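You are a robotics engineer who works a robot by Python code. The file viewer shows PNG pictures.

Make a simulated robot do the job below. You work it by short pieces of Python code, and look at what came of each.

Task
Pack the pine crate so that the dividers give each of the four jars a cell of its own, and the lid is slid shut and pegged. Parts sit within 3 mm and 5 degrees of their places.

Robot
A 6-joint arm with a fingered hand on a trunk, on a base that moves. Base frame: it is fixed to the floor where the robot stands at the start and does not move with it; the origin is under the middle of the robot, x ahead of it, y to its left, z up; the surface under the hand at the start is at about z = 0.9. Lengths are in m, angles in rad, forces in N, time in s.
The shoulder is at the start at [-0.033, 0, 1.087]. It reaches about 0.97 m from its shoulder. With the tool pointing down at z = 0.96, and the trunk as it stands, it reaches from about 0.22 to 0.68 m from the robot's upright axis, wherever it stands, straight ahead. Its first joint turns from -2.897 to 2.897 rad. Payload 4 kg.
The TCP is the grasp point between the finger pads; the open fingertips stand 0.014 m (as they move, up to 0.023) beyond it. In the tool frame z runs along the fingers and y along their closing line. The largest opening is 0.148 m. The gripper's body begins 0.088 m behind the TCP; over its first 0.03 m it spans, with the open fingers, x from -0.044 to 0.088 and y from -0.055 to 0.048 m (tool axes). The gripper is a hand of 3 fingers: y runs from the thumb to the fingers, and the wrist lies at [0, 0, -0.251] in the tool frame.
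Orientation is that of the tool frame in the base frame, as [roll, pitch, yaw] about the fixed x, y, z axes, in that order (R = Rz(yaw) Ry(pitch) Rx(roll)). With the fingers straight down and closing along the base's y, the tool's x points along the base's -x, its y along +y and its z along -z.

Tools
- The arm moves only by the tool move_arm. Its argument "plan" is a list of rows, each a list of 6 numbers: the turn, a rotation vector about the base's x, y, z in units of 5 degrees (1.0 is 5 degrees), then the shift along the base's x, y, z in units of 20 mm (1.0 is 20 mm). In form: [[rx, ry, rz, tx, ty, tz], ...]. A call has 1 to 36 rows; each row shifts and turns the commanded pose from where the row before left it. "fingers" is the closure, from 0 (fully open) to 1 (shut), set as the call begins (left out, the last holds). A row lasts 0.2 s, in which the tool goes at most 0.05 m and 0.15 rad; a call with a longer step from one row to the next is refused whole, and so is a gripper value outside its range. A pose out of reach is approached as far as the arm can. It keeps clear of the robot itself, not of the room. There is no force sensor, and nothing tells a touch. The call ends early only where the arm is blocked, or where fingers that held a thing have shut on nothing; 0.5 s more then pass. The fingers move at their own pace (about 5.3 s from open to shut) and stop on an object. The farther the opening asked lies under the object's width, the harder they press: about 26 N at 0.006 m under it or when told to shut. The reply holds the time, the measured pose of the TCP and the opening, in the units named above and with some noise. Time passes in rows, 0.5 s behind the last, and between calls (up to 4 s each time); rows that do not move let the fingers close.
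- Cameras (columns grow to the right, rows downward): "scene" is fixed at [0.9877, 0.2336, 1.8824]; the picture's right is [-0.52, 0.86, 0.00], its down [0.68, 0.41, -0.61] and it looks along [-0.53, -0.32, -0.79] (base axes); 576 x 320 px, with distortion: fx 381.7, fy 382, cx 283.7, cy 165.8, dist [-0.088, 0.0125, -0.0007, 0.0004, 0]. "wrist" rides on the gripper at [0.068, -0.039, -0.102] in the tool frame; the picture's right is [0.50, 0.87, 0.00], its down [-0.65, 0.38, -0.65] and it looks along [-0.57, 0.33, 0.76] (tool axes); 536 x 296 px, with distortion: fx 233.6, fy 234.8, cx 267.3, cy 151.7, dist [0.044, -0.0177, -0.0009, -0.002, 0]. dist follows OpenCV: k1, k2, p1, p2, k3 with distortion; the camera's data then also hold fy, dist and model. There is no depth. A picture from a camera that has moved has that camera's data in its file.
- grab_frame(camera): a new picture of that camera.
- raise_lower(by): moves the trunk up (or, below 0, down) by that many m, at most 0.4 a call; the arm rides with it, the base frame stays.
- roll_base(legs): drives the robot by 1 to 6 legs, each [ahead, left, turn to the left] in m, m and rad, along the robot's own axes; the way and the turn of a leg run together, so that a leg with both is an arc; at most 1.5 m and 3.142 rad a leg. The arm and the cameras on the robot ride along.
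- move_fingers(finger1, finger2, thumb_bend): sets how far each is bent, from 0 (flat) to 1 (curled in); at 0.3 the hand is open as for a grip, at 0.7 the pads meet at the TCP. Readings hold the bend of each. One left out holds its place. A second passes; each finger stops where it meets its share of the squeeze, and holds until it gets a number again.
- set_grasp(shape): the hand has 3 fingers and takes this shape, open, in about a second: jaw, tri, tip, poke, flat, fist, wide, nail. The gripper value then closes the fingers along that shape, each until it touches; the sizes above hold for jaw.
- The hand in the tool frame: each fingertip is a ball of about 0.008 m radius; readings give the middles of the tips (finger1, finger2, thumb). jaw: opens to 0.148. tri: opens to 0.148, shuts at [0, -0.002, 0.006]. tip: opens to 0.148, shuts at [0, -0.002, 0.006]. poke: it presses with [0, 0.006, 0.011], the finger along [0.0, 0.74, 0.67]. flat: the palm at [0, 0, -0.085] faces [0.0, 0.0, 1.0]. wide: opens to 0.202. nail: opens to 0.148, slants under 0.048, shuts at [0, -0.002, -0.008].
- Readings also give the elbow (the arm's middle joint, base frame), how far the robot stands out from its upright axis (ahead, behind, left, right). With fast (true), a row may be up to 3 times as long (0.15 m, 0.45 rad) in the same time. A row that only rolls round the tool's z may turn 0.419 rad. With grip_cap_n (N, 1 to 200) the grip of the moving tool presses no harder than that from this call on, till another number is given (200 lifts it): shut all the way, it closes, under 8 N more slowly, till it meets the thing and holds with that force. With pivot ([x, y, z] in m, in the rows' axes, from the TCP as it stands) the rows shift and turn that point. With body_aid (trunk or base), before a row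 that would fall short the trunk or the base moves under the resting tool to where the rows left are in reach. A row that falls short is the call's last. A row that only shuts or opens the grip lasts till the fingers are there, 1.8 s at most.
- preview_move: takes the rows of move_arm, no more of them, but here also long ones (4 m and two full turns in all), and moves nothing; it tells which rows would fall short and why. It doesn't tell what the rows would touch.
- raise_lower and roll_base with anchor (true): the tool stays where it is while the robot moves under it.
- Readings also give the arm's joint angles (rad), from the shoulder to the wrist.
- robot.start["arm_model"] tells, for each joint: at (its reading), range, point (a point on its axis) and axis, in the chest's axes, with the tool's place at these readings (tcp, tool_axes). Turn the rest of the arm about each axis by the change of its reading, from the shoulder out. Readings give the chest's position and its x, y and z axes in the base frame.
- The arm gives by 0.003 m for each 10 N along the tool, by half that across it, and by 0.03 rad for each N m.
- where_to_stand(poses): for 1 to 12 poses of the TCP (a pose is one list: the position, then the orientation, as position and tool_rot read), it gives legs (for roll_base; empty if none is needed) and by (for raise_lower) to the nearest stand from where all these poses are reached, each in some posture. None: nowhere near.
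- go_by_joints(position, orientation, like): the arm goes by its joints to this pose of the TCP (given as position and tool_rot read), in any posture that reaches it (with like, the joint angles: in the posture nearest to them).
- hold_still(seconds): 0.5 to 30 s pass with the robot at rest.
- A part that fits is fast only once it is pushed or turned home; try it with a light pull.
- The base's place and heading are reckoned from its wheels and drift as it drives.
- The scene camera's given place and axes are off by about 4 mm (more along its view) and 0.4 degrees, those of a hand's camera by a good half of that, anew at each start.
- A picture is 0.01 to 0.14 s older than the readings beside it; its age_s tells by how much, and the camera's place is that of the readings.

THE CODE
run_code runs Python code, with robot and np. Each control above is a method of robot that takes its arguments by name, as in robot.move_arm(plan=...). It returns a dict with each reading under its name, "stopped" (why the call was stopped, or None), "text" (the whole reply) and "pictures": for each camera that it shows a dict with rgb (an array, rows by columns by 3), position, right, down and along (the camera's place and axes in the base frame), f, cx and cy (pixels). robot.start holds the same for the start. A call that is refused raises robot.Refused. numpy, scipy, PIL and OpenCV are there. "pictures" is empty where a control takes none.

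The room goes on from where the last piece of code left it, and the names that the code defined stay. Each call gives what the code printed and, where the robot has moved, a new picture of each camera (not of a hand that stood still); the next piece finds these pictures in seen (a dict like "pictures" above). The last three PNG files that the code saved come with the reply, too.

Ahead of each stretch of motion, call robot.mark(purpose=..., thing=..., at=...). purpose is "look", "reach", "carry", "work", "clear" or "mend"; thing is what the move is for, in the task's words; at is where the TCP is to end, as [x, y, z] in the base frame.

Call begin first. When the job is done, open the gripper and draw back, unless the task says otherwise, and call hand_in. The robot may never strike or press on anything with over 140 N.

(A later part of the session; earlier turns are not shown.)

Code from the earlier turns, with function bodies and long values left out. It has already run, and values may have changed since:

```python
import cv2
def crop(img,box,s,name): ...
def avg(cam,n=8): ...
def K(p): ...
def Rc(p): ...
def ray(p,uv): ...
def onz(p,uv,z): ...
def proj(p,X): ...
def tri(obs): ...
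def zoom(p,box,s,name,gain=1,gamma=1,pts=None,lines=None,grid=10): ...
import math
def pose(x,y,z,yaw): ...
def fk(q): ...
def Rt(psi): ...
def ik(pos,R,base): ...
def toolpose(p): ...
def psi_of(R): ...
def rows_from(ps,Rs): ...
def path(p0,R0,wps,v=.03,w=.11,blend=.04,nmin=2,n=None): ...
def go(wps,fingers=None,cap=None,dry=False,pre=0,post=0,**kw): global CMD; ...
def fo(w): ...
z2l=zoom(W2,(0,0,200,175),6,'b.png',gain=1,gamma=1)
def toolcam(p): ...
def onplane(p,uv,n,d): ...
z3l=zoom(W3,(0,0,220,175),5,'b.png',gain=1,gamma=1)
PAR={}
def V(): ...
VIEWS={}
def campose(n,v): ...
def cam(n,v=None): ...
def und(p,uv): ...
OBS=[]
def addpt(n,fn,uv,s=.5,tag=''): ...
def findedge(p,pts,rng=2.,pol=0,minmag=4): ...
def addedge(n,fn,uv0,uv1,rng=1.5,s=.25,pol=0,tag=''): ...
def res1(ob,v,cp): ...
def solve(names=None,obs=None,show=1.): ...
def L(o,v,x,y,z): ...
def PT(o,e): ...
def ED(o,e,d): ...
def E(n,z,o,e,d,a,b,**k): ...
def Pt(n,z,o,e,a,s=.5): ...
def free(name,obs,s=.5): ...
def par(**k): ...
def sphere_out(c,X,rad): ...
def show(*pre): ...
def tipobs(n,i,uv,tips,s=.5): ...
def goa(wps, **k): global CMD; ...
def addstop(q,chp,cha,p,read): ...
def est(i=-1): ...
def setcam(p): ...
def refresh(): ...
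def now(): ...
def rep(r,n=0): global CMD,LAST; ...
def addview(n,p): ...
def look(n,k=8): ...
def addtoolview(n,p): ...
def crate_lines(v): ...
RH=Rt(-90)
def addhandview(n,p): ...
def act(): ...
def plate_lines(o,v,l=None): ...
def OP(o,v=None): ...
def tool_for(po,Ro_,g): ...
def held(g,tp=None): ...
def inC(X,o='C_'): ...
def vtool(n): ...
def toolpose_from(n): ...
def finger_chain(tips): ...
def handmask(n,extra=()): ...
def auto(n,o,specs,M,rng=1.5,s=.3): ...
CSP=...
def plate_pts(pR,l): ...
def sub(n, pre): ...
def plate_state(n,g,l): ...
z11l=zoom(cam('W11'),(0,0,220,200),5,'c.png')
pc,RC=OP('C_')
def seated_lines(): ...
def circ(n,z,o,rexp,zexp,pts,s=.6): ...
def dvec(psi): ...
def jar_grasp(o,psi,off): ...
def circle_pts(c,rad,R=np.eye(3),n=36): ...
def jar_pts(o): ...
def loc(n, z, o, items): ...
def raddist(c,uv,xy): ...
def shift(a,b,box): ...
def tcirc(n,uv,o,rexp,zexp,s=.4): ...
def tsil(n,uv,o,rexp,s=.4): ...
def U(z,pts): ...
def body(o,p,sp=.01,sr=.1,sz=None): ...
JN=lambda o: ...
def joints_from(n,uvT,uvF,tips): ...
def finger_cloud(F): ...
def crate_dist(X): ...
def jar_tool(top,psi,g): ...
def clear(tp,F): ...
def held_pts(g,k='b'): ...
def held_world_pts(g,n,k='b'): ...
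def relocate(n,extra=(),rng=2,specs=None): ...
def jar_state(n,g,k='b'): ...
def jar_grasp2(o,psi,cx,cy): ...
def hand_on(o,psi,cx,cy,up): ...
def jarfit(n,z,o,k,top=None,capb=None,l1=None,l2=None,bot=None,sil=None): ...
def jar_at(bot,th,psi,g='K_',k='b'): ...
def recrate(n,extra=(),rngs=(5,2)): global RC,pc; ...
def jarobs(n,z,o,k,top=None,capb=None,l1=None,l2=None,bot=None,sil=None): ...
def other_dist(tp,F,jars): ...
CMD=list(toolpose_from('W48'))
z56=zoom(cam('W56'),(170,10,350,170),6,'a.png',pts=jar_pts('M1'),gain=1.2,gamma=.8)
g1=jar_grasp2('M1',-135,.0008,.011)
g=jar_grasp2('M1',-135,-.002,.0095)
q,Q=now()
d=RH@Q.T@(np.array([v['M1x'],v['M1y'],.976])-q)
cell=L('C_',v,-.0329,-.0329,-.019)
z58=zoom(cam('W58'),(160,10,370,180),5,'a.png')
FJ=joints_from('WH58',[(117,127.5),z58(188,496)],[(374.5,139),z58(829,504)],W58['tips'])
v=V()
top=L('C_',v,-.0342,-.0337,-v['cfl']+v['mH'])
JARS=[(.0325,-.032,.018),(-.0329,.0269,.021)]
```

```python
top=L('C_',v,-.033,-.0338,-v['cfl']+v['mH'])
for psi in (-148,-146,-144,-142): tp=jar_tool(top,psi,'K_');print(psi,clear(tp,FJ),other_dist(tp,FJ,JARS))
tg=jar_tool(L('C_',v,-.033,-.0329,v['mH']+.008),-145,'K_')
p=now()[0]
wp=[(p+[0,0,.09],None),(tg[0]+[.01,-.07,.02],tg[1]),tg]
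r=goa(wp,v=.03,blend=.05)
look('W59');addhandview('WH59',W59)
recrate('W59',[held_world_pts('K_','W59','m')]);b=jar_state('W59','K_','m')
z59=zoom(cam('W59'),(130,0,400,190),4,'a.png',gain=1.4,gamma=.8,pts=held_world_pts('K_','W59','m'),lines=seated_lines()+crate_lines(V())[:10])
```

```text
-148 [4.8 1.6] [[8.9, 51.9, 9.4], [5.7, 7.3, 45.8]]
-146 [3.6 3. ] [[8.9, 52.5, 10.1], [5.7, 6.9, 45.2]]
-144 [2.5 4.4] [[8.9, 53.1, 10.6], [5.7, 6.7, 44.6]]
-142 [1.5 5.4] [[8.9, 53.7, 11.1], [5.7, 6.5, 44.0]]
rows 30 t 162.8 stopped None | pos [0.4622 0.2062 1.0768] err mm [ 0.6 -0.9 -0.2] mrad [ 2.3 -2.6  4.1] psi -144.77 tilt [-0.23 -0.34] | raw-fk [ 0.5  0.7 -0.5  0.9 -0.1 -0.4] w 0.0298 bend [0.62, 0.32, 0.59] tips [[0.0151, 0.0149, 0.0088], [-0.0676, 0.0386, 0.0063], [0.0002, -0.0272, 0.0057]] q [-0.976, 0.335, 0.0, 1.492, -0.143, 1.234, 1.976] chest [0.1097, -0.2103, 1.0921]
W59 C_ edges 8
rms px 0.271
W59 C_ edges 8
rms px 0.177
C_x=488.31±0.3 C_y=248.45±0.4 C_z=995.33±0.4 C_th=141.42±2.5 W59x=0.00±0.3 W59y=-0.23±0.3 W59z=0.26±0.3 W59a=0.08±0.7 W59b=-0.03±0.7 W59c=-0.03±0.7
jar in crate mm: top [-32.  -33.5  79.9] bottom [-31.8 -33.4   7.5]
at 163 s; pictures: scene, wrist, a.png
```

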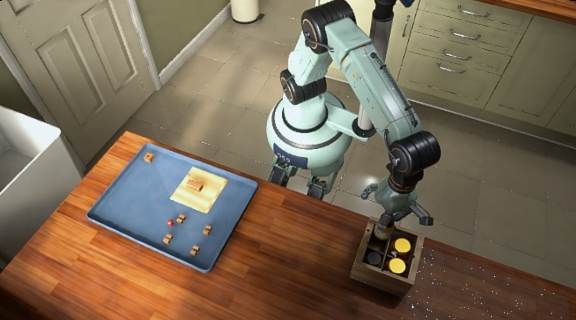

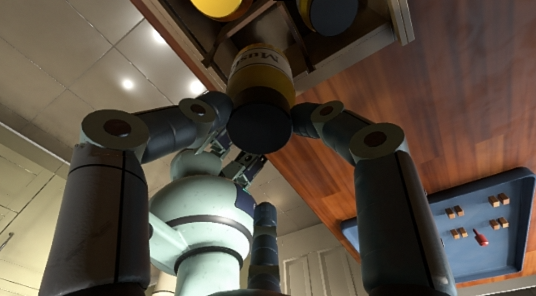

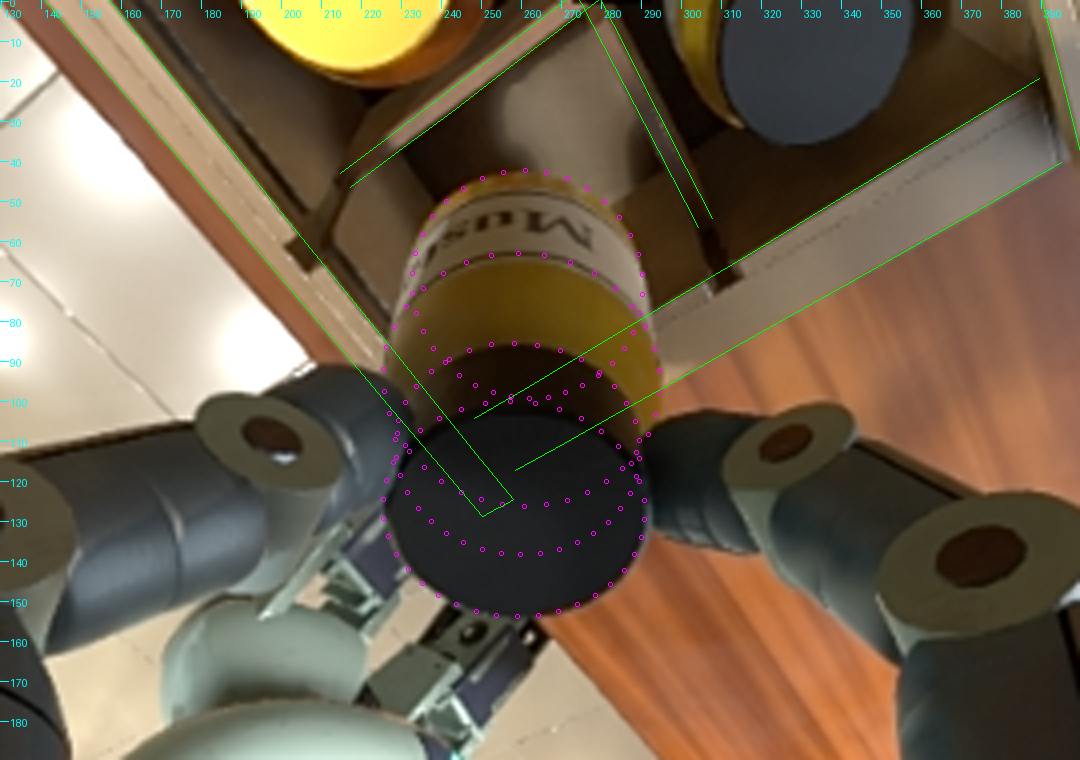

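```python
v=V();CMD=list(toolpose_from('W59'))
r=go([jar_tool(L('C_',v,-.033,-.0329,v['mH']-.006),-146,'K_'),jar_tool(L('C_',v,-.033,-.0329,v['mH']-.06),-146,'K_')],v=.009)
look('W60');relocate('W60',[held_world_pts('K_','W60','m')],rng=3,specs=CSP[:2]+CSP[5:]);b=jar_state('W60','K_','m')
z60=zoom(cam('W60'),(130,0,400,190),4,'b.png',gain=1.4,gamma=.8,pts=held_world_pts('K_','W60','m'))
if np.linalg.norm(b[:2]-[-.033,-.0329])<.0025 and np.abs(W60['tips']-W59['tips']).max()<.0015:
    r=go([(CMD[0]+RC@[-.033-b[0],-.0338-b[1],-.008],None),(CMD[0]+RC@[-.033-b[0],-.0338-b[1],-.0912-b[2]],None)],v=.006,blend=.003)
    look('W61');relocate('W61',[held_world_pts('K_','W61','m')],rng=3,specs=CSP[:2]+CSP[5:]);b=jar_state('W61','K_','m')
    z61=zoom(cam('W61'),(130,0,400,190),4,'a.png',gain=1.4,gamma=.8,pts=held_world_pts('K_','W61','m'))
```

```text
rows 10 t 165.1 stopped None | pos [0.4599 0.2063 1.0095] err mm [-1.2 -0.4  0.5] mrad [ 1.2 -1.1 -5.8] psi -146.33 tilt [-0.33 -0.39] | raw-fk [ 0.6  0.8 -0.2  3.9 -0.2  0.1] w 0.0298 bend [0.62, 0.32, 0.59] tips [[0.0151, 0.0149, 0.0088], [-0.0676, 0.0386, 0.0063], [0.0002, -0.0272, 0.0057]] q [-0.962, 0.391, 0.0, 1.606, -0.152, 1.066, 2.016] chest [0.1097, -0.2102, 1.0921]
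W60 C_ edges 9
  res W60 C_-cu,0,0y [-0.12 -1.14]
rms px 0.429
W60x=-0.34±0.1 W60y=0.24±0.1 W60z=-0.05±0.1 W60a=-0.29±0.6 W60b=-0.05±0.7 W60c=-0.27±0.6
jar in crate mm: top [-34.6 -33.1  13.2] bottom [-34.5 -33.  -59.3]
rows 8 t 166.8 stopped None | pos [0.4618 0.2072 0.9782] err mm [-0.9  1.1  1.1] mrad [ 2.7 -1.9 -6.4] psi -146.37 tilt [-0.29 -0.31] | raw-fk [-0.6  1.3 -0.9  1.3 -2.   1.7] w 0.0298 bend [0.62, 0.32, 0.59] tips [[0.0151, 0.0149, 0.0088], [-0.0676, 0.0386, 0.0063], [0.0002, -0.0272, 0.0057]] q [-0.951, 0.431, 0.0, 1.637, -0.157, 0.993, 2.018] chest [0.1095, -0.2103, 1.0921]
no edge W61 C_ciu,0,0y
W61 C_ edges 10
rms px 0.253
W61x=-0.45±0.1 W61y=0.09±0.1 W61z=0.40±0.1 W61a=-0.46±0.6 W61b=-0.41±0.7 W61c=-0.79±0.6
jar in crate mm: top [-32.8 -32.5 -18.5] bottom [-32.7 -32.3 -91. ]
at 167 s; pictures: scene, wrist, b.png, a.png
```

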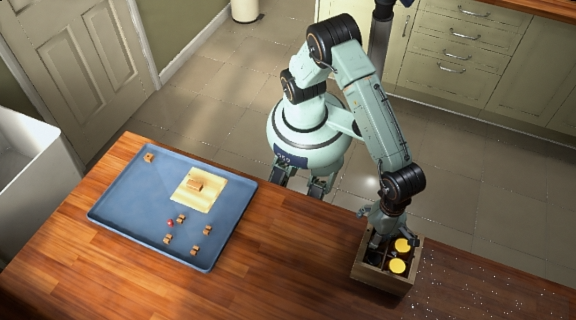

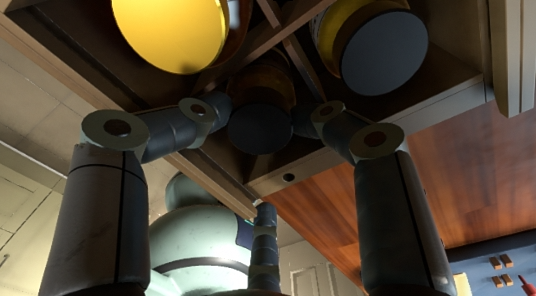

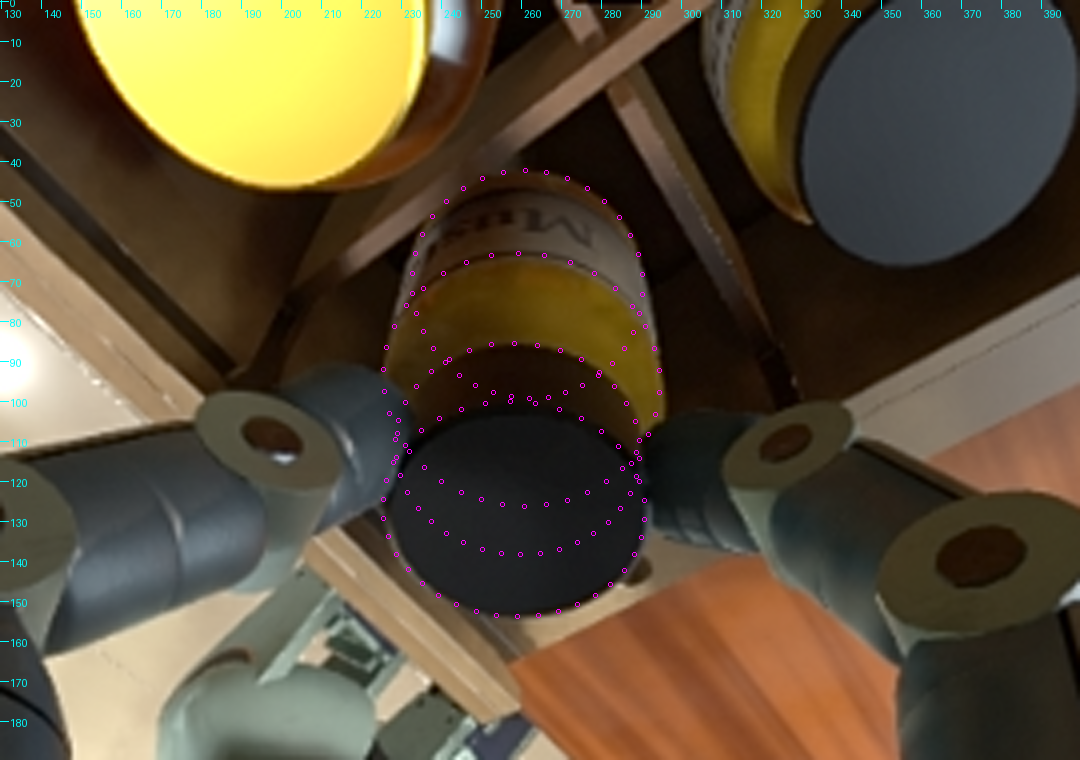

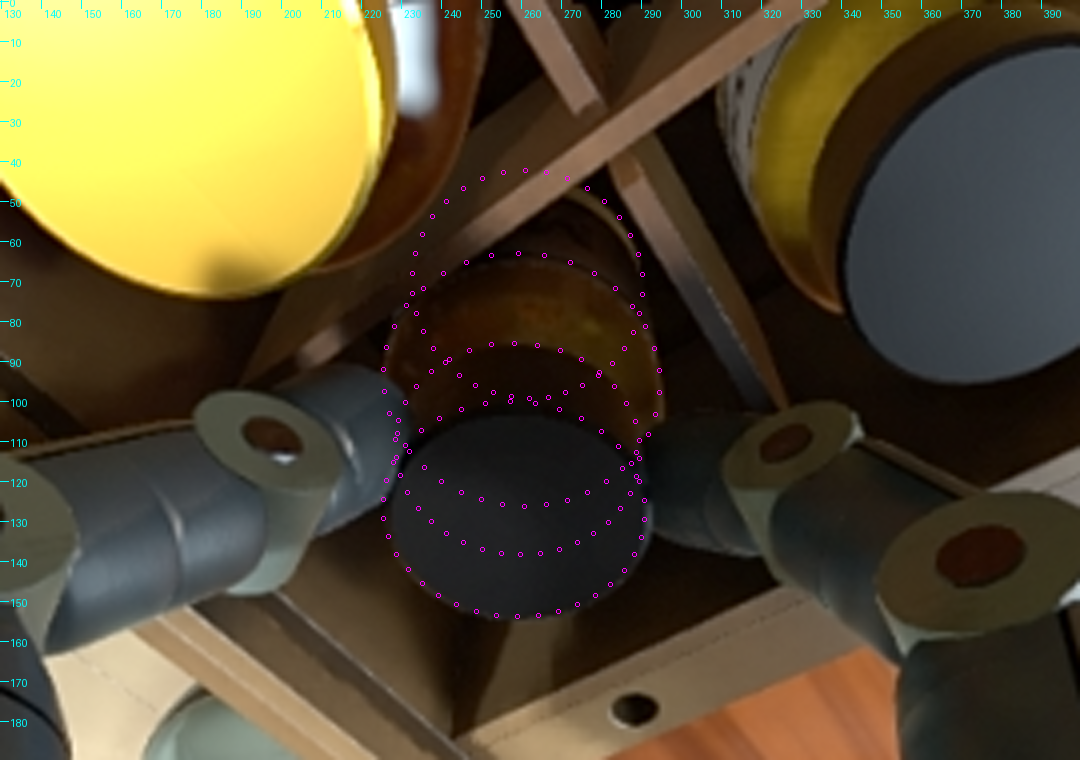

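```python
r=go([(CMD[0]+RC@[0,-.0014,-.0008],None)],n=1)
robot.mark(purpose="clear",thing="second mustard jar",at=(CMD[0]+[0,0,.06]).tolist())
r=rep(robot.move_fingers(finger1=.595,thumb_bend=.575))
look('W62');relocate('W62',[held_world_pts('K_','W61','m')],rng=3,specs=CSP[:2]+CSP[5:])
z62=zoom(cam('W62'),(190,30,330,175),7,'a.png',gain=2.5,gamma=.75,pts=held_world_pts('K_','W61','m')[:72])
```

```text
rows 1 t 167.4 stopped None | pos [0.4615 0.2054 0.9783] err mm [-1.4  0.7  2.1] mrad [ 4.3 -1.1 -6.9] psi -146.4 tilt [-0.33 -0.21] | raw-fk [ 0.4  1.1 -1.5  1.8 -2.7  2.6] w 0.0302 bend [0.63, 0.32, 0.6] tips [[0.0144, 0.0125, 0.0086], [-0.0676, 0.0386, 0.0063], [0.0001, -0.0306, 0.0067]] q [-0.949, 0.426, 0.0, 1.644, -0.155, 0.99, 2.016] chest [0.1096, -0.2104, 1.0921]
rows 0 t 168.4 stopped None | pos [0.4621 0.2054 0.9774] err mm [-0.8  0.7  1.2] mrad [ 2.8 -3.6 -6.2] psi -146.35 tilt [-0.19 -0.3 ] | raw-fk [-0.8  0.6  0.1  2.6  0.9  2.5] w 0.0365 bend [0.59, 0.32, 0.58] tips [[0.0247, 0.0154, 0.0072], [-0.0676, 0.0386, 0.0063], [0.0003, -0.0311, 0.0076]] q [-0.949, 0.428, 0.0, 1.644, -0.159, 0.988, 2.018] chest [0.1096, -0.2103, 1.0921]
no edge W62 C_ciu,0,0y
W62 C_ edges 8
  res W62 C_0,-cvm,-clowx [0.82 0.93]
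rms px 0.359
W62x=-0.63±0.1 W62y=-0.22±0.1 W62z=-0.14±0.3 W62a=-0.17±0.6 W62b=-0.39±0.7 W62c=-0.84±0.6
at 168 s; pictures: scene, wrist, a.png
```

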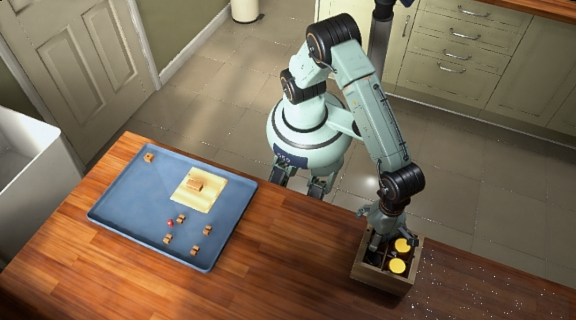

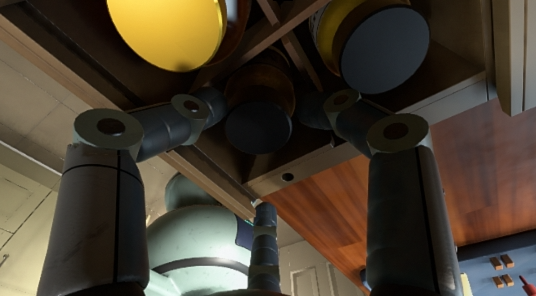

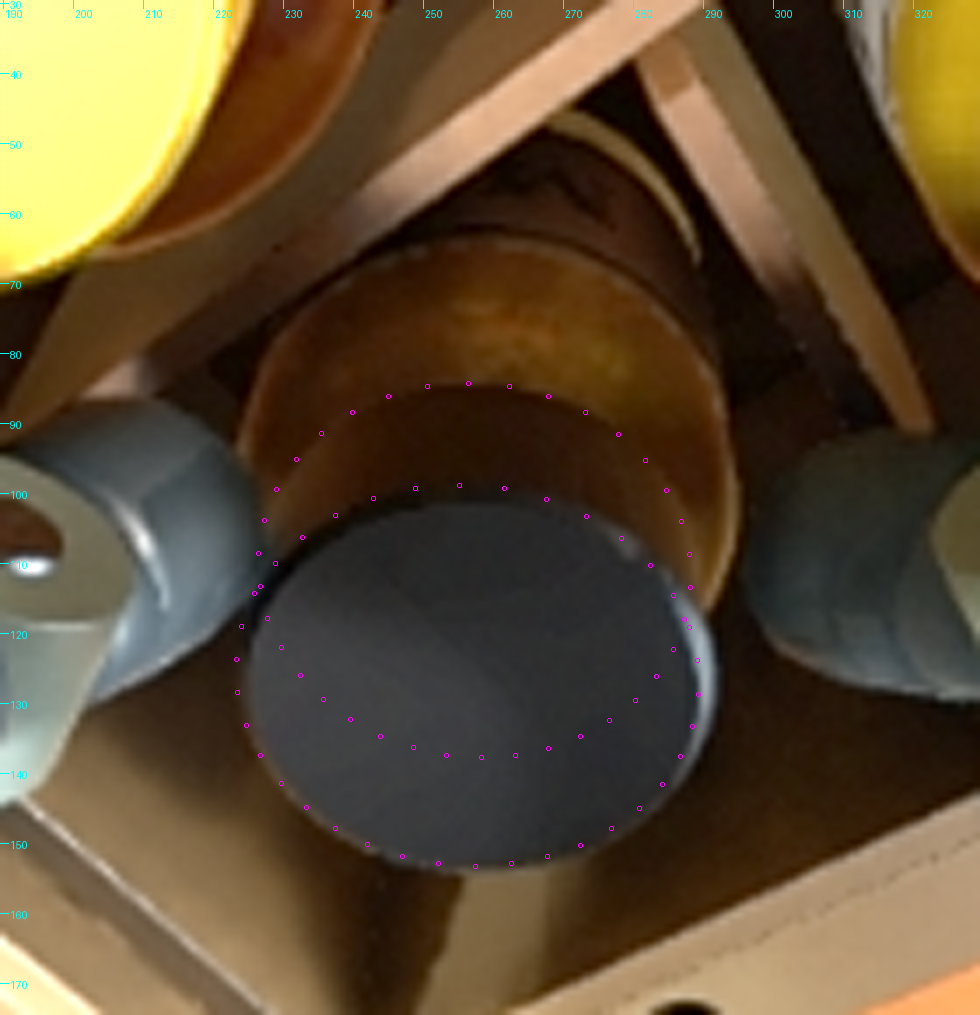

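```python
r=go([(CMD[0]+RC@[0,.0012,.004],None),(CMD[0]+RC@[0,.0015,.06],None)],v=.012,blend=.003)
look('W63');recrate('W63')
v=V();pts=[]
for (a,b_,k) in[(.0329,.0269,'b'),(-.0329,.0269,'b'),(.0329,-.0329,'m'),(-.0329,-.0329,'m')]: pts+=circle_pts(L('C_',v,a,b_,-v['cfl']+v[k+'H']),v[k+'F'])
z63=zoom(cam('W63'),(100,0,460,170),3,'a.png',gain=1.6,gamma=.75,pts=pts)
zl13=zoom(cam('W13'),(0,0,225,135),5,'b.png',gain=.95,gamma=1.3)
zg9=zoom(cam('W9'),(20,0,140,250),4,'c.png',gain=1.8,gamma=.8)
```

```text
rows 8 t 170.3 stopped None | pos [0.4617 0.2075 1.0371] err mm [-1.   1.3  0.9] mrad [ 3.9 -3.1 -6.5] psi -146.37 tilt [-0.22 -0.23] | raw-fk [ 0.2  1.3 -1.2  0.4  0.2  1.7] w 0.0364 bend [0.59, 0.32, 0.58] tips [[0.0244, 0.0143, 0.0053], [-0.0676, 0.0386, 0.0063], [0.0003, -0.0311, 0.0076]] q [-0.967, 0.367, 0.0, 1.56, -0.147, 1.133, 2.011] chest [0.1096, -0.2103, 1.0921]
W63 C_ edges 10
rms px 0.282
W63 C_ edges 10
rms px 0.288
C_x=489.34±0.3 C_y=249.25±0.3 C_z=995.33±0.4 C_th=138.69±1.6 W63x=0.00±0.3 W63y=-0.67±0.2 W63z=0.76±0.2 W63a=0.15±0.7 W63b=-0.08±0.7 W63c=-0.08±0.7
at 170 s; pictures: scene, wrist, a.png, b.png, c.png
```

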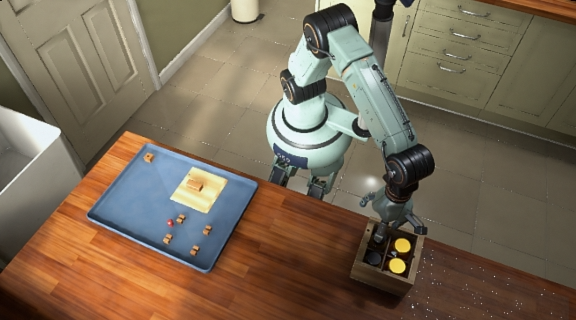

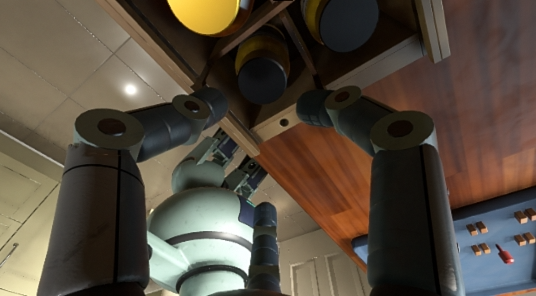

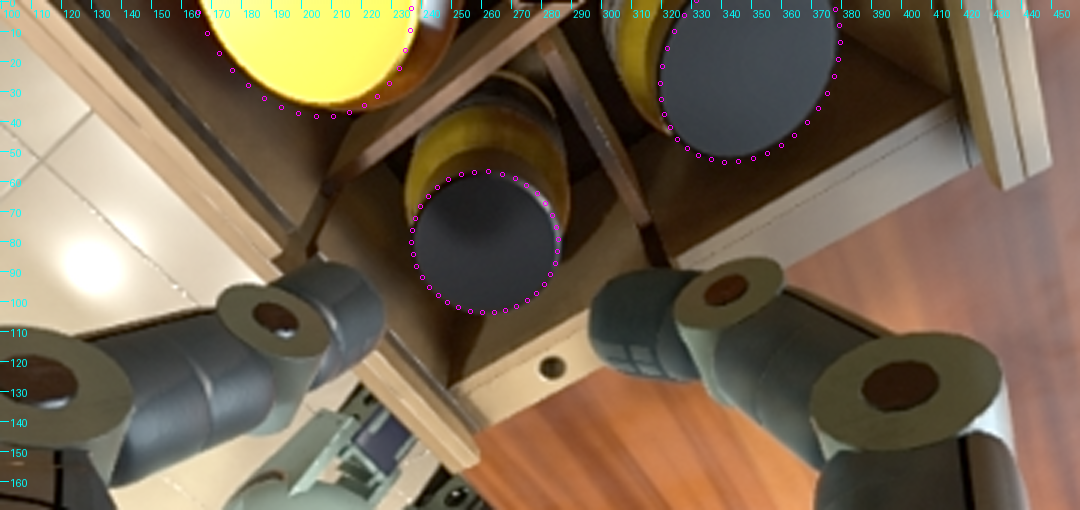

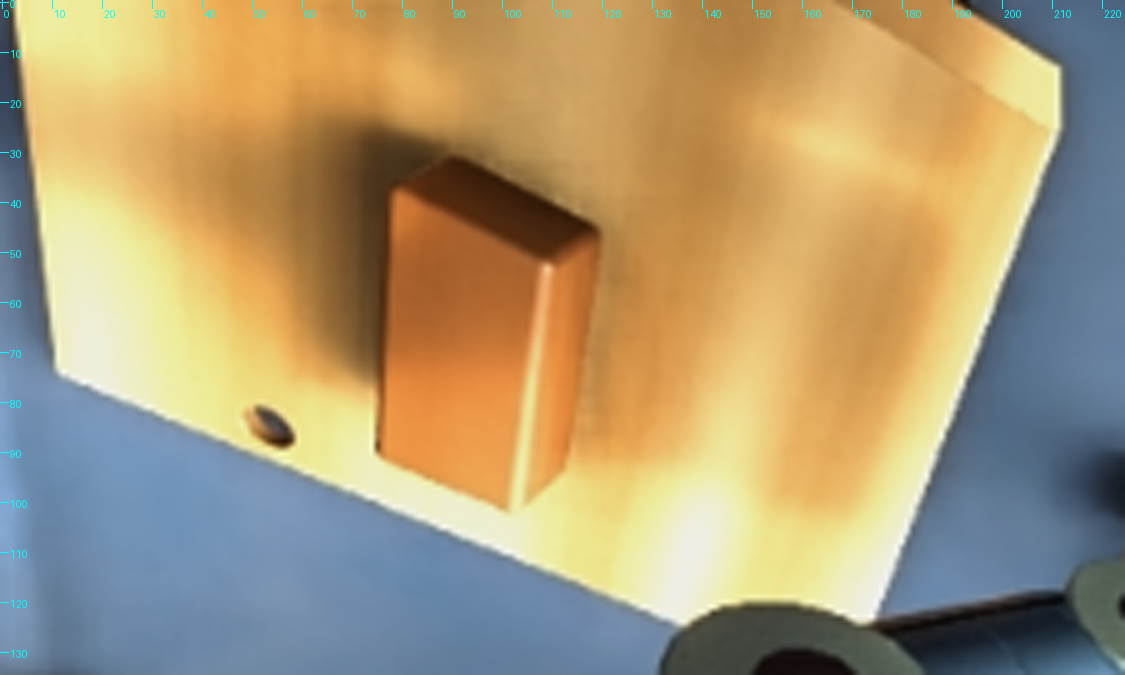

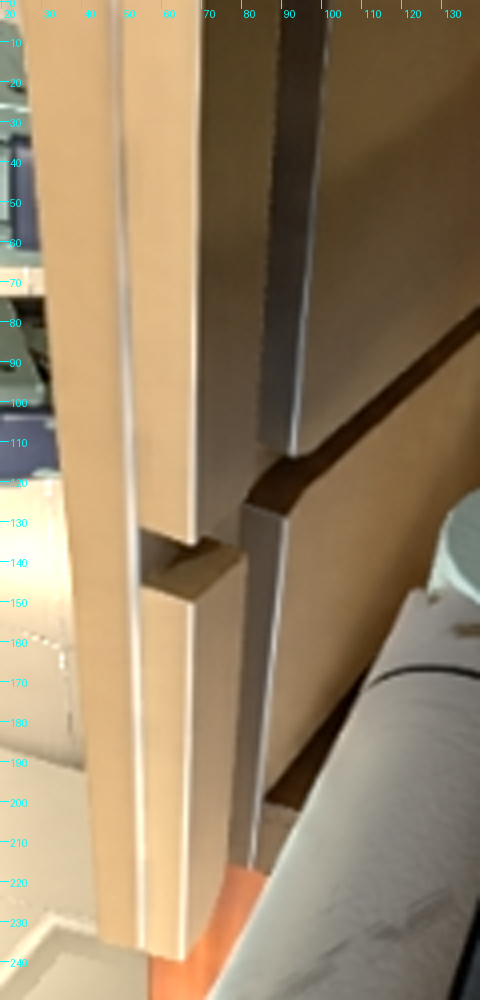

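```python
v0=V();v0.update(C_x=.4901,C_y=.24818,C_th=.13902);p0,R0=OP('C_',v0);c=cam('W9')
f=lambda pts:((onplane(c,U(zg9,pts),R0[:,0],R0[:,0]@p0-v0['ciu'])-p0)@R0*1e3).round(1)
print('top',f([(200,30),(194,530),(192,620)]));print('lip bottom',f([(274,30),(259,430),(243,600),(230,850),(212,915)]));print('ledge',f([(327,30),(296,440),(286,530),(252,850)]))
par(D_x=(.556,.01),D_y=(-.338,.01),D_z=(.9075,.003),D_th=(.14,.05),lu=(.0675,.003),lvp=(.066,.005),lvm=(.066,.0000011),lbv=(.008,.004),lt=(.004,.002),kx=(0,.005),kw=(.011,.005),k0=(.005,.02),k1=(-.04,.02),kh=(.014,.005),lhU=(-.036,.003),lhV=(-.06,.005))
n,z='W13',zl13;k0=len(OBS)
E(n,z,'D_','-lu,0,0','y',(17,30),(54,360),rng=2);E(n,z,'D_','0,-lvm,0','x',(70,381),(660,618));E(n,z,'D_','lu,0,-lt','y',(1055,145),(880,610))
E(n,z,'D_','0,lvp-lbv,0','x',(850,12),(1030,123));E(n,z,'D_','0,lvp,-lt','x',(980,14),(1052,61))
E(n,z,'D_','kx-kw,0,kh','y',(390,205),(376,440));E(n,z,'D_','0,k1,kh','x',(390,462),(500,508));E(n,z,'D_','0,k0,0','x',(465,158),(590,223));E(n,z,'D_','kx+kw,0,0','y',(598,250),(568,455));E(n,z,'D_','0,k0,kh','x',(410,193),(535,258))
Pt(n,z,'D_','lhU,lhV,0',(269,426))
n,z='W2',z2l
E(n,z,'D_','-lu,0,0','y',(286,20),(287,360));E(n,z,'D_','0,-lvm,0','x',(300,379),(950,663));E(n,z,'D_','lu,0,-lt','y',(1129,195),(975,655));E(n,z,'D_','0,lvp,-lt','x',(950,12),(1120,116));E(n,z,'D_','0,lvp-lbv,0','x',(890,35),(1110,165))
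E(n,z,'D_','kx-kw,0,kh','y',(593,230),(571,425));E(n,z,'D_','0,k1,kh','x',(580,443),(668,485));E(n,z,'D_','0,k0,0','x',(648,193),(750,248));E(n,z,'D_','0,k0,kh','x',(608,217),(705,270));Pt(n,z,'D_','lhU,lhV,0',(470,420))
n,z='W11',z11l
E(n,z,'D_','0,-lvm,0','x',(20,462),(480,631));E(n,z,'D_','lu,0,0','y',(1020,185),(893,540));E(n,z,'D_','0,lvp,-lt','x',(900,14),(1020,85));E(n,z,'D_','0,lvp-lbv,0','x',(790,18),(1000,155))
E(n,z,'D_','kx-kw,0,kh','y',(277,250),(277,505));E(n,z,'D_','0,k1,kh','x',(292,523),(420,573));E(n,z,'D_','0,k0,0','x',(370,193),(510,262));E(n,z,'D_','kx+kw,0,0','y',(523,290),(497,515));E(n,z,'D_','0,k0,kh','x',(300,235),(440,300));Pt(n,z,'D_','lhU,lhV,0',(167,481))
n,z='W3',z3l
E(n,z,'D_','0,-lvm,0','x',(20,443),(440,605));E(n,z,'D_','lu,0,-lt','y',(520,30),(462,590))
solve(['D_x','D_y','D_z','D_th','lu','lvp','lbv','lt','kx','kw','k0','k1','kh','lhU','lhV'],OBS[k0:]);show('D_','l','k')
c=cam('W13');v=V();print(inC(onz(c,U(zl13,[(1060,66),(1060,130)]),v['D_z']-.003),'D_')*1e3)
```

```text
top [[-64.1  37.3   0.1]
 [-64.1  -2.2  -0.1]
 [-64.1 -13.1  -0.1]]
lip bottom [[-64.1  36.1  -6.9]
 [-64.1   3.2  -7.9]
 [-64.1 -17.2  -7.2]
 [-64.1 -64.   -8.2]
 [-64.1 -75.4  -5.5]]
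ledge [[-64.1  35.1 -12.9]
 [-64.1  -1.6 -13.6]
 [-64.1 -12.9 -13.3]
 [-64.1 -71.7 -13.1]]
  res W11 D_kx-kw,0,khy [ 1.15 -0.35]
  res W3 D_lu,0,-lty [-0.97  1.29]
rms px 0.339
D_x=556.49±0.2 D_y=-339.64±0.6 D_z=906.18±0.6 D_th=130.48±1.6 lu=67.86±0.2 lvp=67.64±0.6 lvm=66.00±0.0 lbv=8.60±0.3 lt=0.15±0.8 kx=-0.22±0.1 kw=10.61±0.1 k0=8.53±0.3 k1=-40.95±0.3 kh=16.42±0.2 lhU=-36.04±0.3 lhV=-58.47±0.4
[[64.5913 66.9664 -3.    ]
 [67.6625 58.8374 -3.    ]]
at 170 s; pictures: none, as the robot has not moved
```

```python
v=V();p=CMD[0];g=L('D_',v,.0053,-.016,.016);RL=Rt(-82.3)
robot.mark(purpose="reach",thing="lid",at=g.tolist())
r=goa([(p+[.0,-.05,.015],None),(g+[0,0.02,.10],RL),(g+[0,0,.03],RL)],fingers=fo(.052),v=.04,w=.12,blend=.06)
look('W64')
def lid_lines(o,v=None,T=None):
    v=v or V();lu,a,b,bv,kw,k0,k1,kh=[v[k] for k in['lu','lvp','lvm','lbv','kw','k0','k1','kh']]
    P=[(-lu,-b,0),(lu,-b,0),(lu,a-bv,0),(lu-.003,a,-.002),(-lu+.003,a,-.002),(-lu,a-bv,0)];H=[(-kw,k0,kh),(kw,k0,kh),(kw,k1,kh),(-kw,k1,kh)]
    S=[(P[i-1],P[i]) for i in range(6)]+[(H[i-1],H[i]) for i in range(4)]+[(P[2],P[5])]
    p,R=T or OP(o,v);return [(p+R@x,p+R@y) for x,y in S]
def vis(c,lines):
    out=[]
    for A,B in lines:
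        X=np.linspace(A,B,40);Y=(X-c['position'])@Rc(c).T;ok=np.where(np.hypot(Y[:,0],Y[:,1])<1.45*Y[:,2])[0]
        if len(ok)>1: out.append((X[ok[0]],X[ok[-1]]))
    return out
z64=zoom(cam('W64'),(60,0,500,230),3,'a.png',lines=vis(cam('W64'),lid_lines('D_')))
```

```text
rows 18 t 174.4 stopped None | pos [ 0.5634 -0.356   0.9516] err mm [-0.4 -1.2 -0.6] mrad [-0.9 -2.1 -1.2] psi -82.37 tilt [ 0.12 -0.05] | raw-fk [ 0.4  1.  -0.8  1.3  1.7  1.5] w 0.0526 bend [0.56, 0.56, 0.55] tips [[0.0288, 0.0169, 0.0055], [-0.0286, 0.0178, 0.0057], [-0.0004, -0.0336, 0.0061]] q [0.353, 0.234, 0.0, 1.967, 0.077, 0.787, -0.534] chest [0.1096, -0.2103, 1.0921]
at 174 s; pictures: scene, wrist, a.png
```

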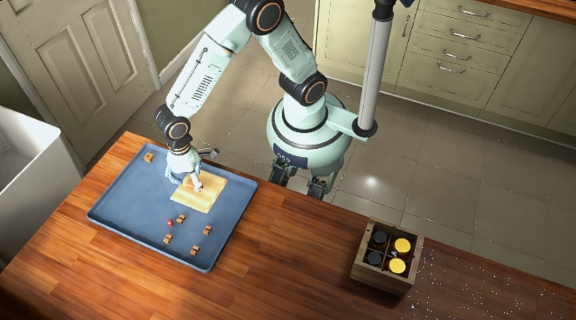

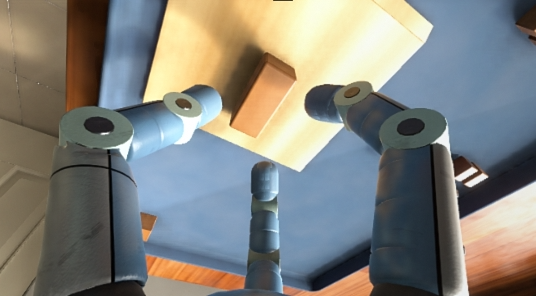

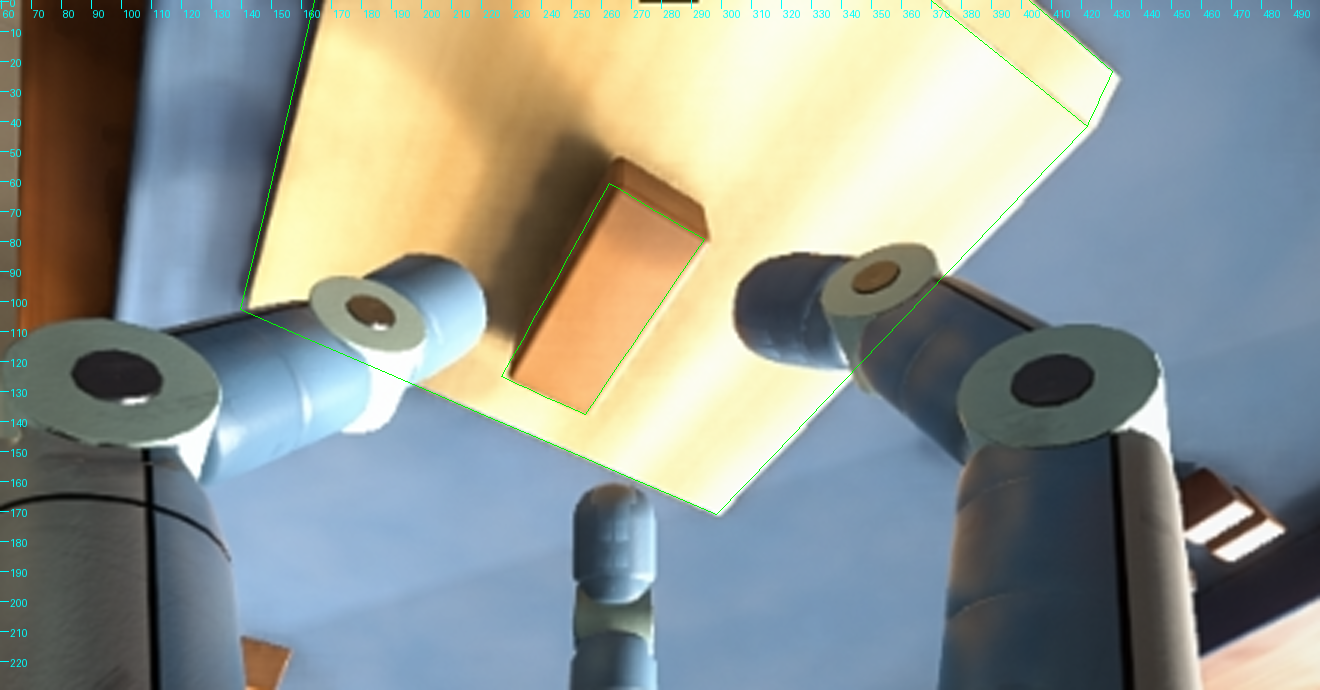

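```python
LSP=[('-lu,0,0','y',-.063,.055),('lu,0,0','y',-.063,.056),('0,-lvm,0','x',-.065,.065),('0,lvp,-.002','x',-.06,.062),('0,lvp-lbv,0','x',-.06,.062),('kx+kw,0,kh','y',-.038,.005),('0,k1,kh','x',-.008,.008),('0,k0,0','x',-.008,.008)]
auto('W64','D_',LSP,handmask('W64'),rng=3)
for o in OBS:
    if o['tag']=='D_0,lvp,-ltx': o['fn']=ED('D_','0,lvp,-.002','x')
for k in 'xyz':
    for n in ['W64','W2','W3','W11','W13']: PAR[n+k][2]=.0005
solve(['D_x','D_y','D_z','D_th','lu','lvp','lbv','lt','kx','kw','k0','k1','kh','lhU','lhV']+[n+k for n in['W64','W2','W3','W11','W13'] for k in 'xyzabc'],[o for o in OBS if o['tag'].startswith('D_')]);show('D_','l','k','W64')
v=V();g=L('D_',v,.0053,-.016,.0165);RL=Rt(math.degrees(v['D_th'])-90)
CMD=list(toolpose_from('W64'))
r=go([(g,RL)],v=.01)
d=g-now()[0];print(d)
r=go([(CMD[0]+d*[.6,.6,1],None)],fingers=1,cap=18,n=1,post=5)
look('W65');addhandview('WH65',W65)
z65=zoom(cam('W65'),(60,0,500,230),3,'a.png',lines=vis(cam('W65'),lid_lines('D_')))
```

```text
W64 D_ edges 10
  res W3 D_lu,0,-lty [-0.84  1.4 ]
rms px 0.295
D_x=557.01±0.3 D_y=-338.05±0.6 D_z=907.68±0.7 D_th=129.80±1.4 lu=67.11±0.2 lvp=66.22±0.5 lvm=66.00±0.0 lbv=8.24±0.1 lt=2.05±1.2 kx=-0.38±0.1 kw=10.40±0.1 k0=8.03±0.3 k1=-41.19±0.2 kh=16.31±0.2 lhU=-35.91±0.3 lhV=-58.55±0.4 W64x=-0.02±0.4 W64y=-0.06±0.3 W64z=-0.15±0.3 W64a=0.12±0.7 W64b=-0.05±0.7 W64c=-0.36±0.7
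rows 5 t 175.7 stopped None | pos [ 0.5647 -0.3534  0.9239] err mm [ 0.3 -0.2 -0.3] mrad [-1.5 -2.3  5.1] psi -82.27 tilt [ 0.13 -0.08] | raw-fk [-0.7  0.1 -0.9  0.8  1.9 -1.7] w 0.0526 bend [0.56, 0.56, 0.55] tips [[0.0288, 0.0169, 0.0055], [-0.0286, 0.0178, 0.0057], [-0.0004, -0.0336, 0.0061]] q [0.342, 0.283, 0.0, 1.988, 0.08, 0.716, -0.531] chest [0.1096, -0.2103, 1.0921]
[-0.0003  0.0002  0.0003]
rows 6 t 179.0 stopped None | pos [ 0.5638 -0.3523  0.925 ] err mm [-0.3  0.9  0.5] mrad [-1.2 -1.2  4. ] psi -82.33 tilt [ 0.07 -0.07] | raw-fk [-0.6  0.4 -0.9  1.6  0.1  0.4] w 0.0252 bend [0.71, 0.7, 0.6] tips [[0.0054, 0.007, 0.0035], [-0.0083, 0.0066, 0.0014], [-0.0004, -0.0247, 0.0058]] q [0.34, 0.279, 0.0, 1.99, 0.079, 0.719, -0.527] chest [0.1096, -0.2103, 1.0921]
at 179 s; pictures: scene, wrist, a.png
```

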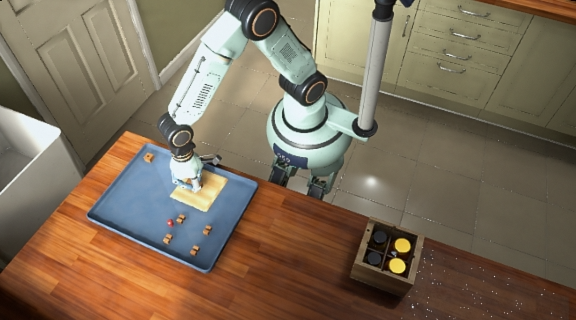

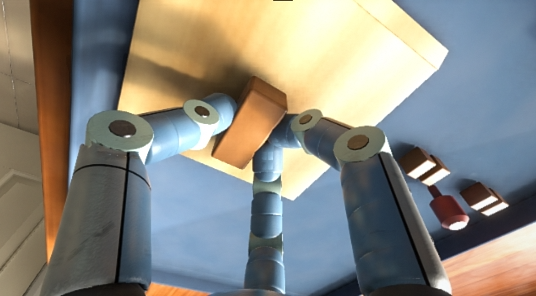

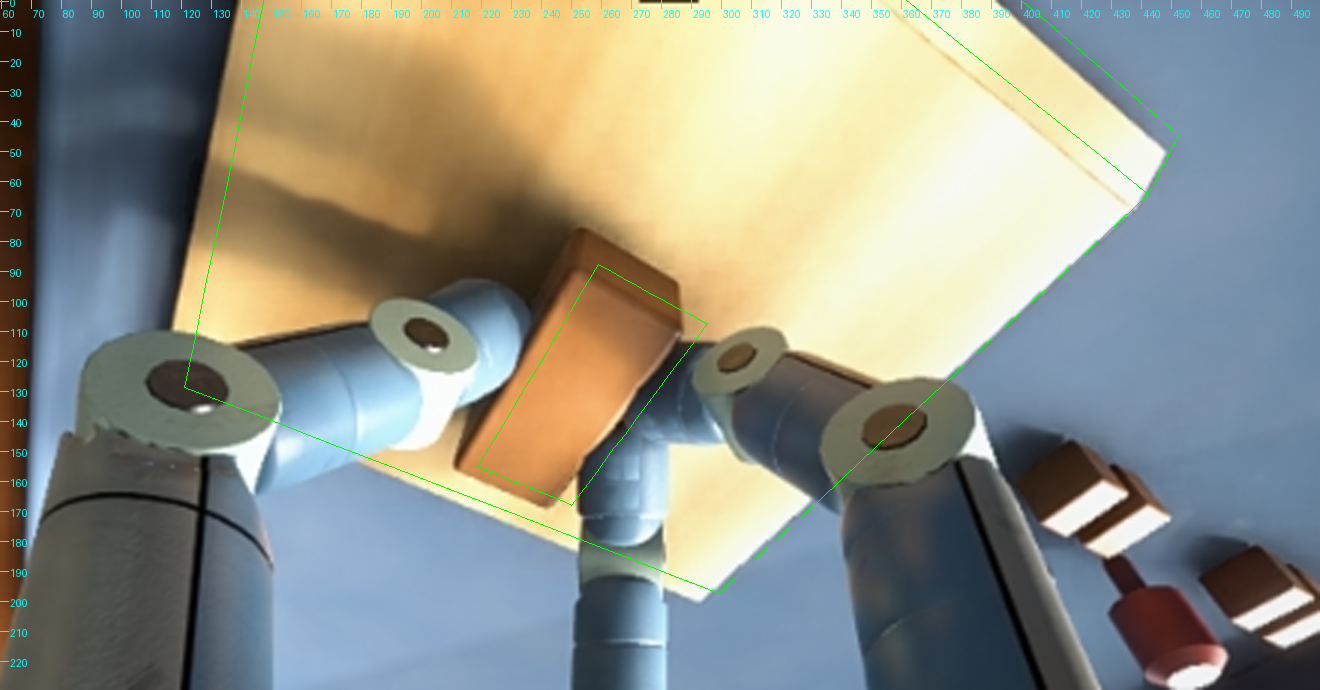

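```python
def lidfit(n,wn,pts=None,z=None,rngs=(3,1.5)):
    OBS[:]=[o for o in OBS if not o['tag'].startswith('N_')]
    nm=['N_'+k for k in('x','y','z','th','rx','ry')]
    if pts:
        for e,a in pts: Pt(n,z,'N_',e,a,1.5)
        solve(nm,[o for o in OBS if o['tag'].startswith('N_')],show=2)
    M=handmask(wn)
    for rng in rngs:
        OBS[:]=[o for o in OBS if not(o['tag'].startswith('N_') and o['k']=='e')]
        auto(n,'N_',LSP[:5]+LSP[6:],M,rng=rng);solve(nm,[o for o in OBS if o['tag'].startswith('N_')],show=1 if rng==rngs[-1] else 99)
    show('N_')
def handmask(n,extra=(),sc=(.0115,.011,.0095)):
    c=cam(n);q,Q=toolpose_from(n);h,w=c['rgb'].shape[:2]
    uv=np.stack(np.meshgrid(np.arange(0,w,2),np.arange(0,h,2)),-1).reshape(-1,2);D=ray(c,uv);m=np.zeros(len(D),bool)
    for ch in finger_chain(VIEWS[n]['tips']):
        for a,b,rd in zip(ch[:-1],ch[1:],sc):
            for X in np.linspace(a,b,12):
                W=q+Q@X-c['position'];t=D@W;m|=(W@W-t*t<rd*rd)&(t>0)
    M=cv2.resize(m.reshape(h//2,w//2).astype(np.uint8),(w,h),interpolation=cv2.INTER_NEAREST)
    for pts in extra: cv2.fillConvexPoly(M,cv2.convexHull(proj(c,pts).round().astype(np.int32)),1)
    return cv2.dilate(M,np.ones((7,7),np.uint8))
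par(N_x=(-.009,.02),N_y=(.015,.02),N_z=(-.016,.02),N_th=(0,.2),N_rx=(0,.2),N_ry=(0,.2))
lidfit('WH65','W65',[('lu,-lvm,0',(697,602)),('lu,lvp-lbv,0',(1135,210)),('lu-.003,lvp,-.002',(1167,153)),('-kw,k1,kh',(453,467)),('kw,k1,kh',(550,508)),('-kw,k0,0',(580,227)),('kw,k0,0',(679,283))],z65,rngs=(6,3,1.5))
print([(inC(RH@t,'N_')*1e3).round(1) for t in W65['tips']])
zoom(cam('WH65'),(60,0,500,230),3,'a.png',lines=vis(cam('WH65'),lid_lines('N_')))
zp65=zoom(cam('W65'),(415,175,480,240),14,'b.png',gain=1.3)
```

```text
rms px 0.449
WH65 N_ edges 8
rms px 0.526
WH65 N_ edges 8
rms px 0.524
WH65 N_ edges 8
  res WH65 N_lu,-lvm,0 [ 1.31 -0.29]
  res WH65 N_lu-.003,lvp,-.002 [-1.36 -1.01]
rms px 0.526
N_x=-7.98±0.2 N_y=13.28±0.1 N_z=-15.75±0.1 N_th=-20.35±1.8 N_rx=3.58±2.7 N_ry=-10.60±5.9
[array([15.3, -7.5, 12.1]), array([ 15.2, -21.2,  14.3]), array([-16.3, -14. ,  10.2])]
at 179 s; pictures: a.png, b.png
```

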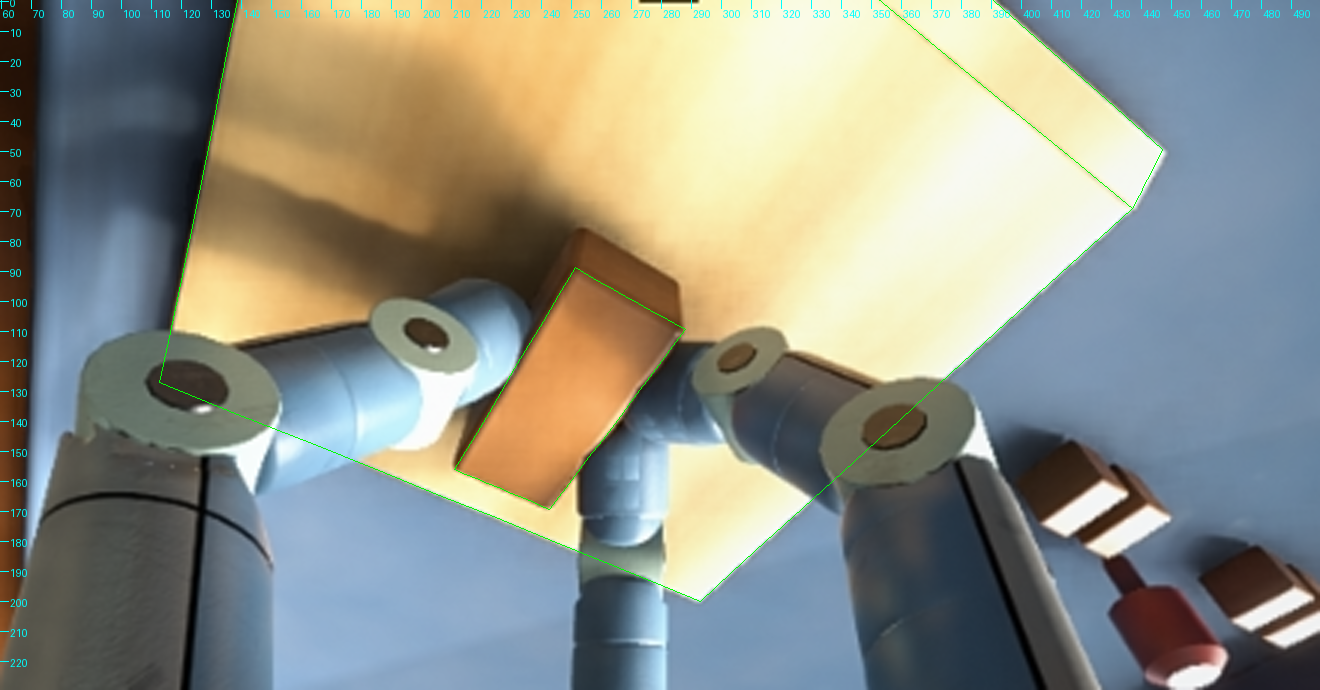

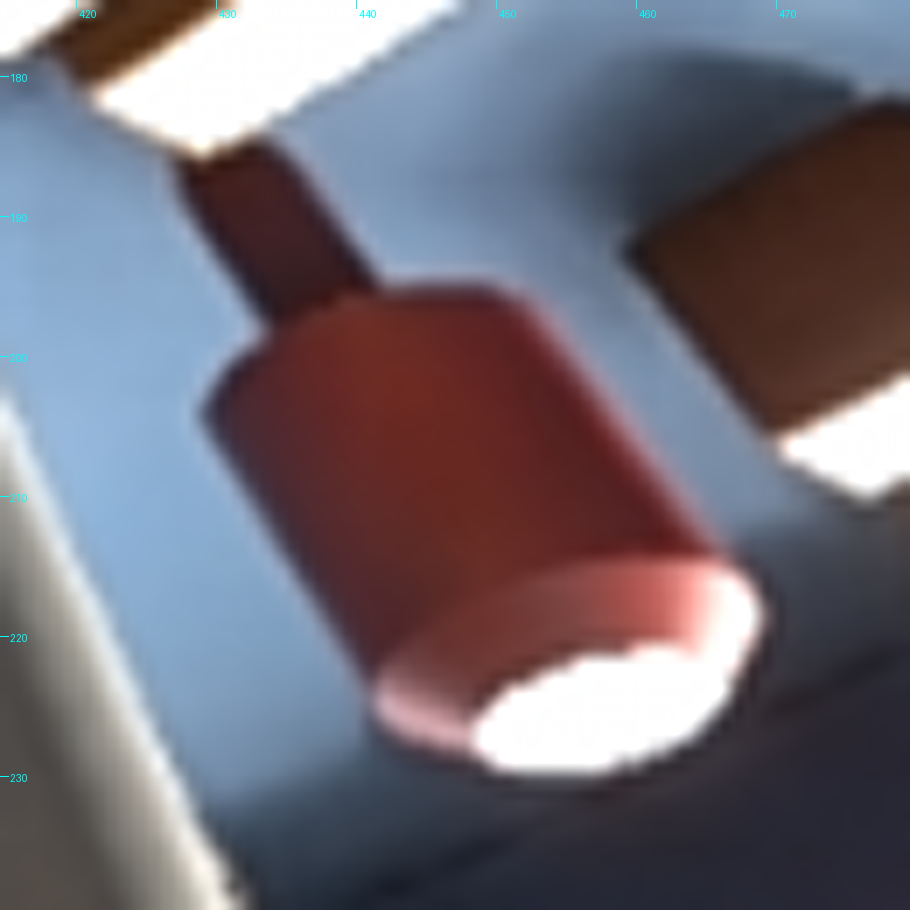

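```python
v=V();robot.mark(purpose="carry",thing="lid",at=L('C_',v,.008,-.165,.008).tolist())
r=go([(CMD[0]+[0,0,.022],None)],v=.006)
look('W66');addhandview('WH66',W66)
z66=zoom(cam('WH66'),(60,0,500,230),3,'a.png',lines=vis(cam('WH66'),lid_lines('N_')))
```

```text
rows 6 t 180.5 stopped None | pos [ 0.5646 -0.3521  0.9468] err mm [0.5 1.  0.3] mrad [-1.8 -2.9  4.8] psi -82.29 tilt [ 0.17 -0.1 ] | raw-fk [-0.6  1.1 -0.7  1.6  1.5 -0.6] w 0.0252 bend [0.71, 0.7, 0.6] tips [[0.0052, 0.0063, 0.0039], [-0.009, 0.0063, 0.0018], [0.0005, -0.0263, 0.0057]] q [0.342, 0.241, 0.0, 1.972, 0.075, 0.773, -0.524] chest [0.1096, -0.2103, 1.0921]
at 181 s; pictures: scene, wrist, a.png
```

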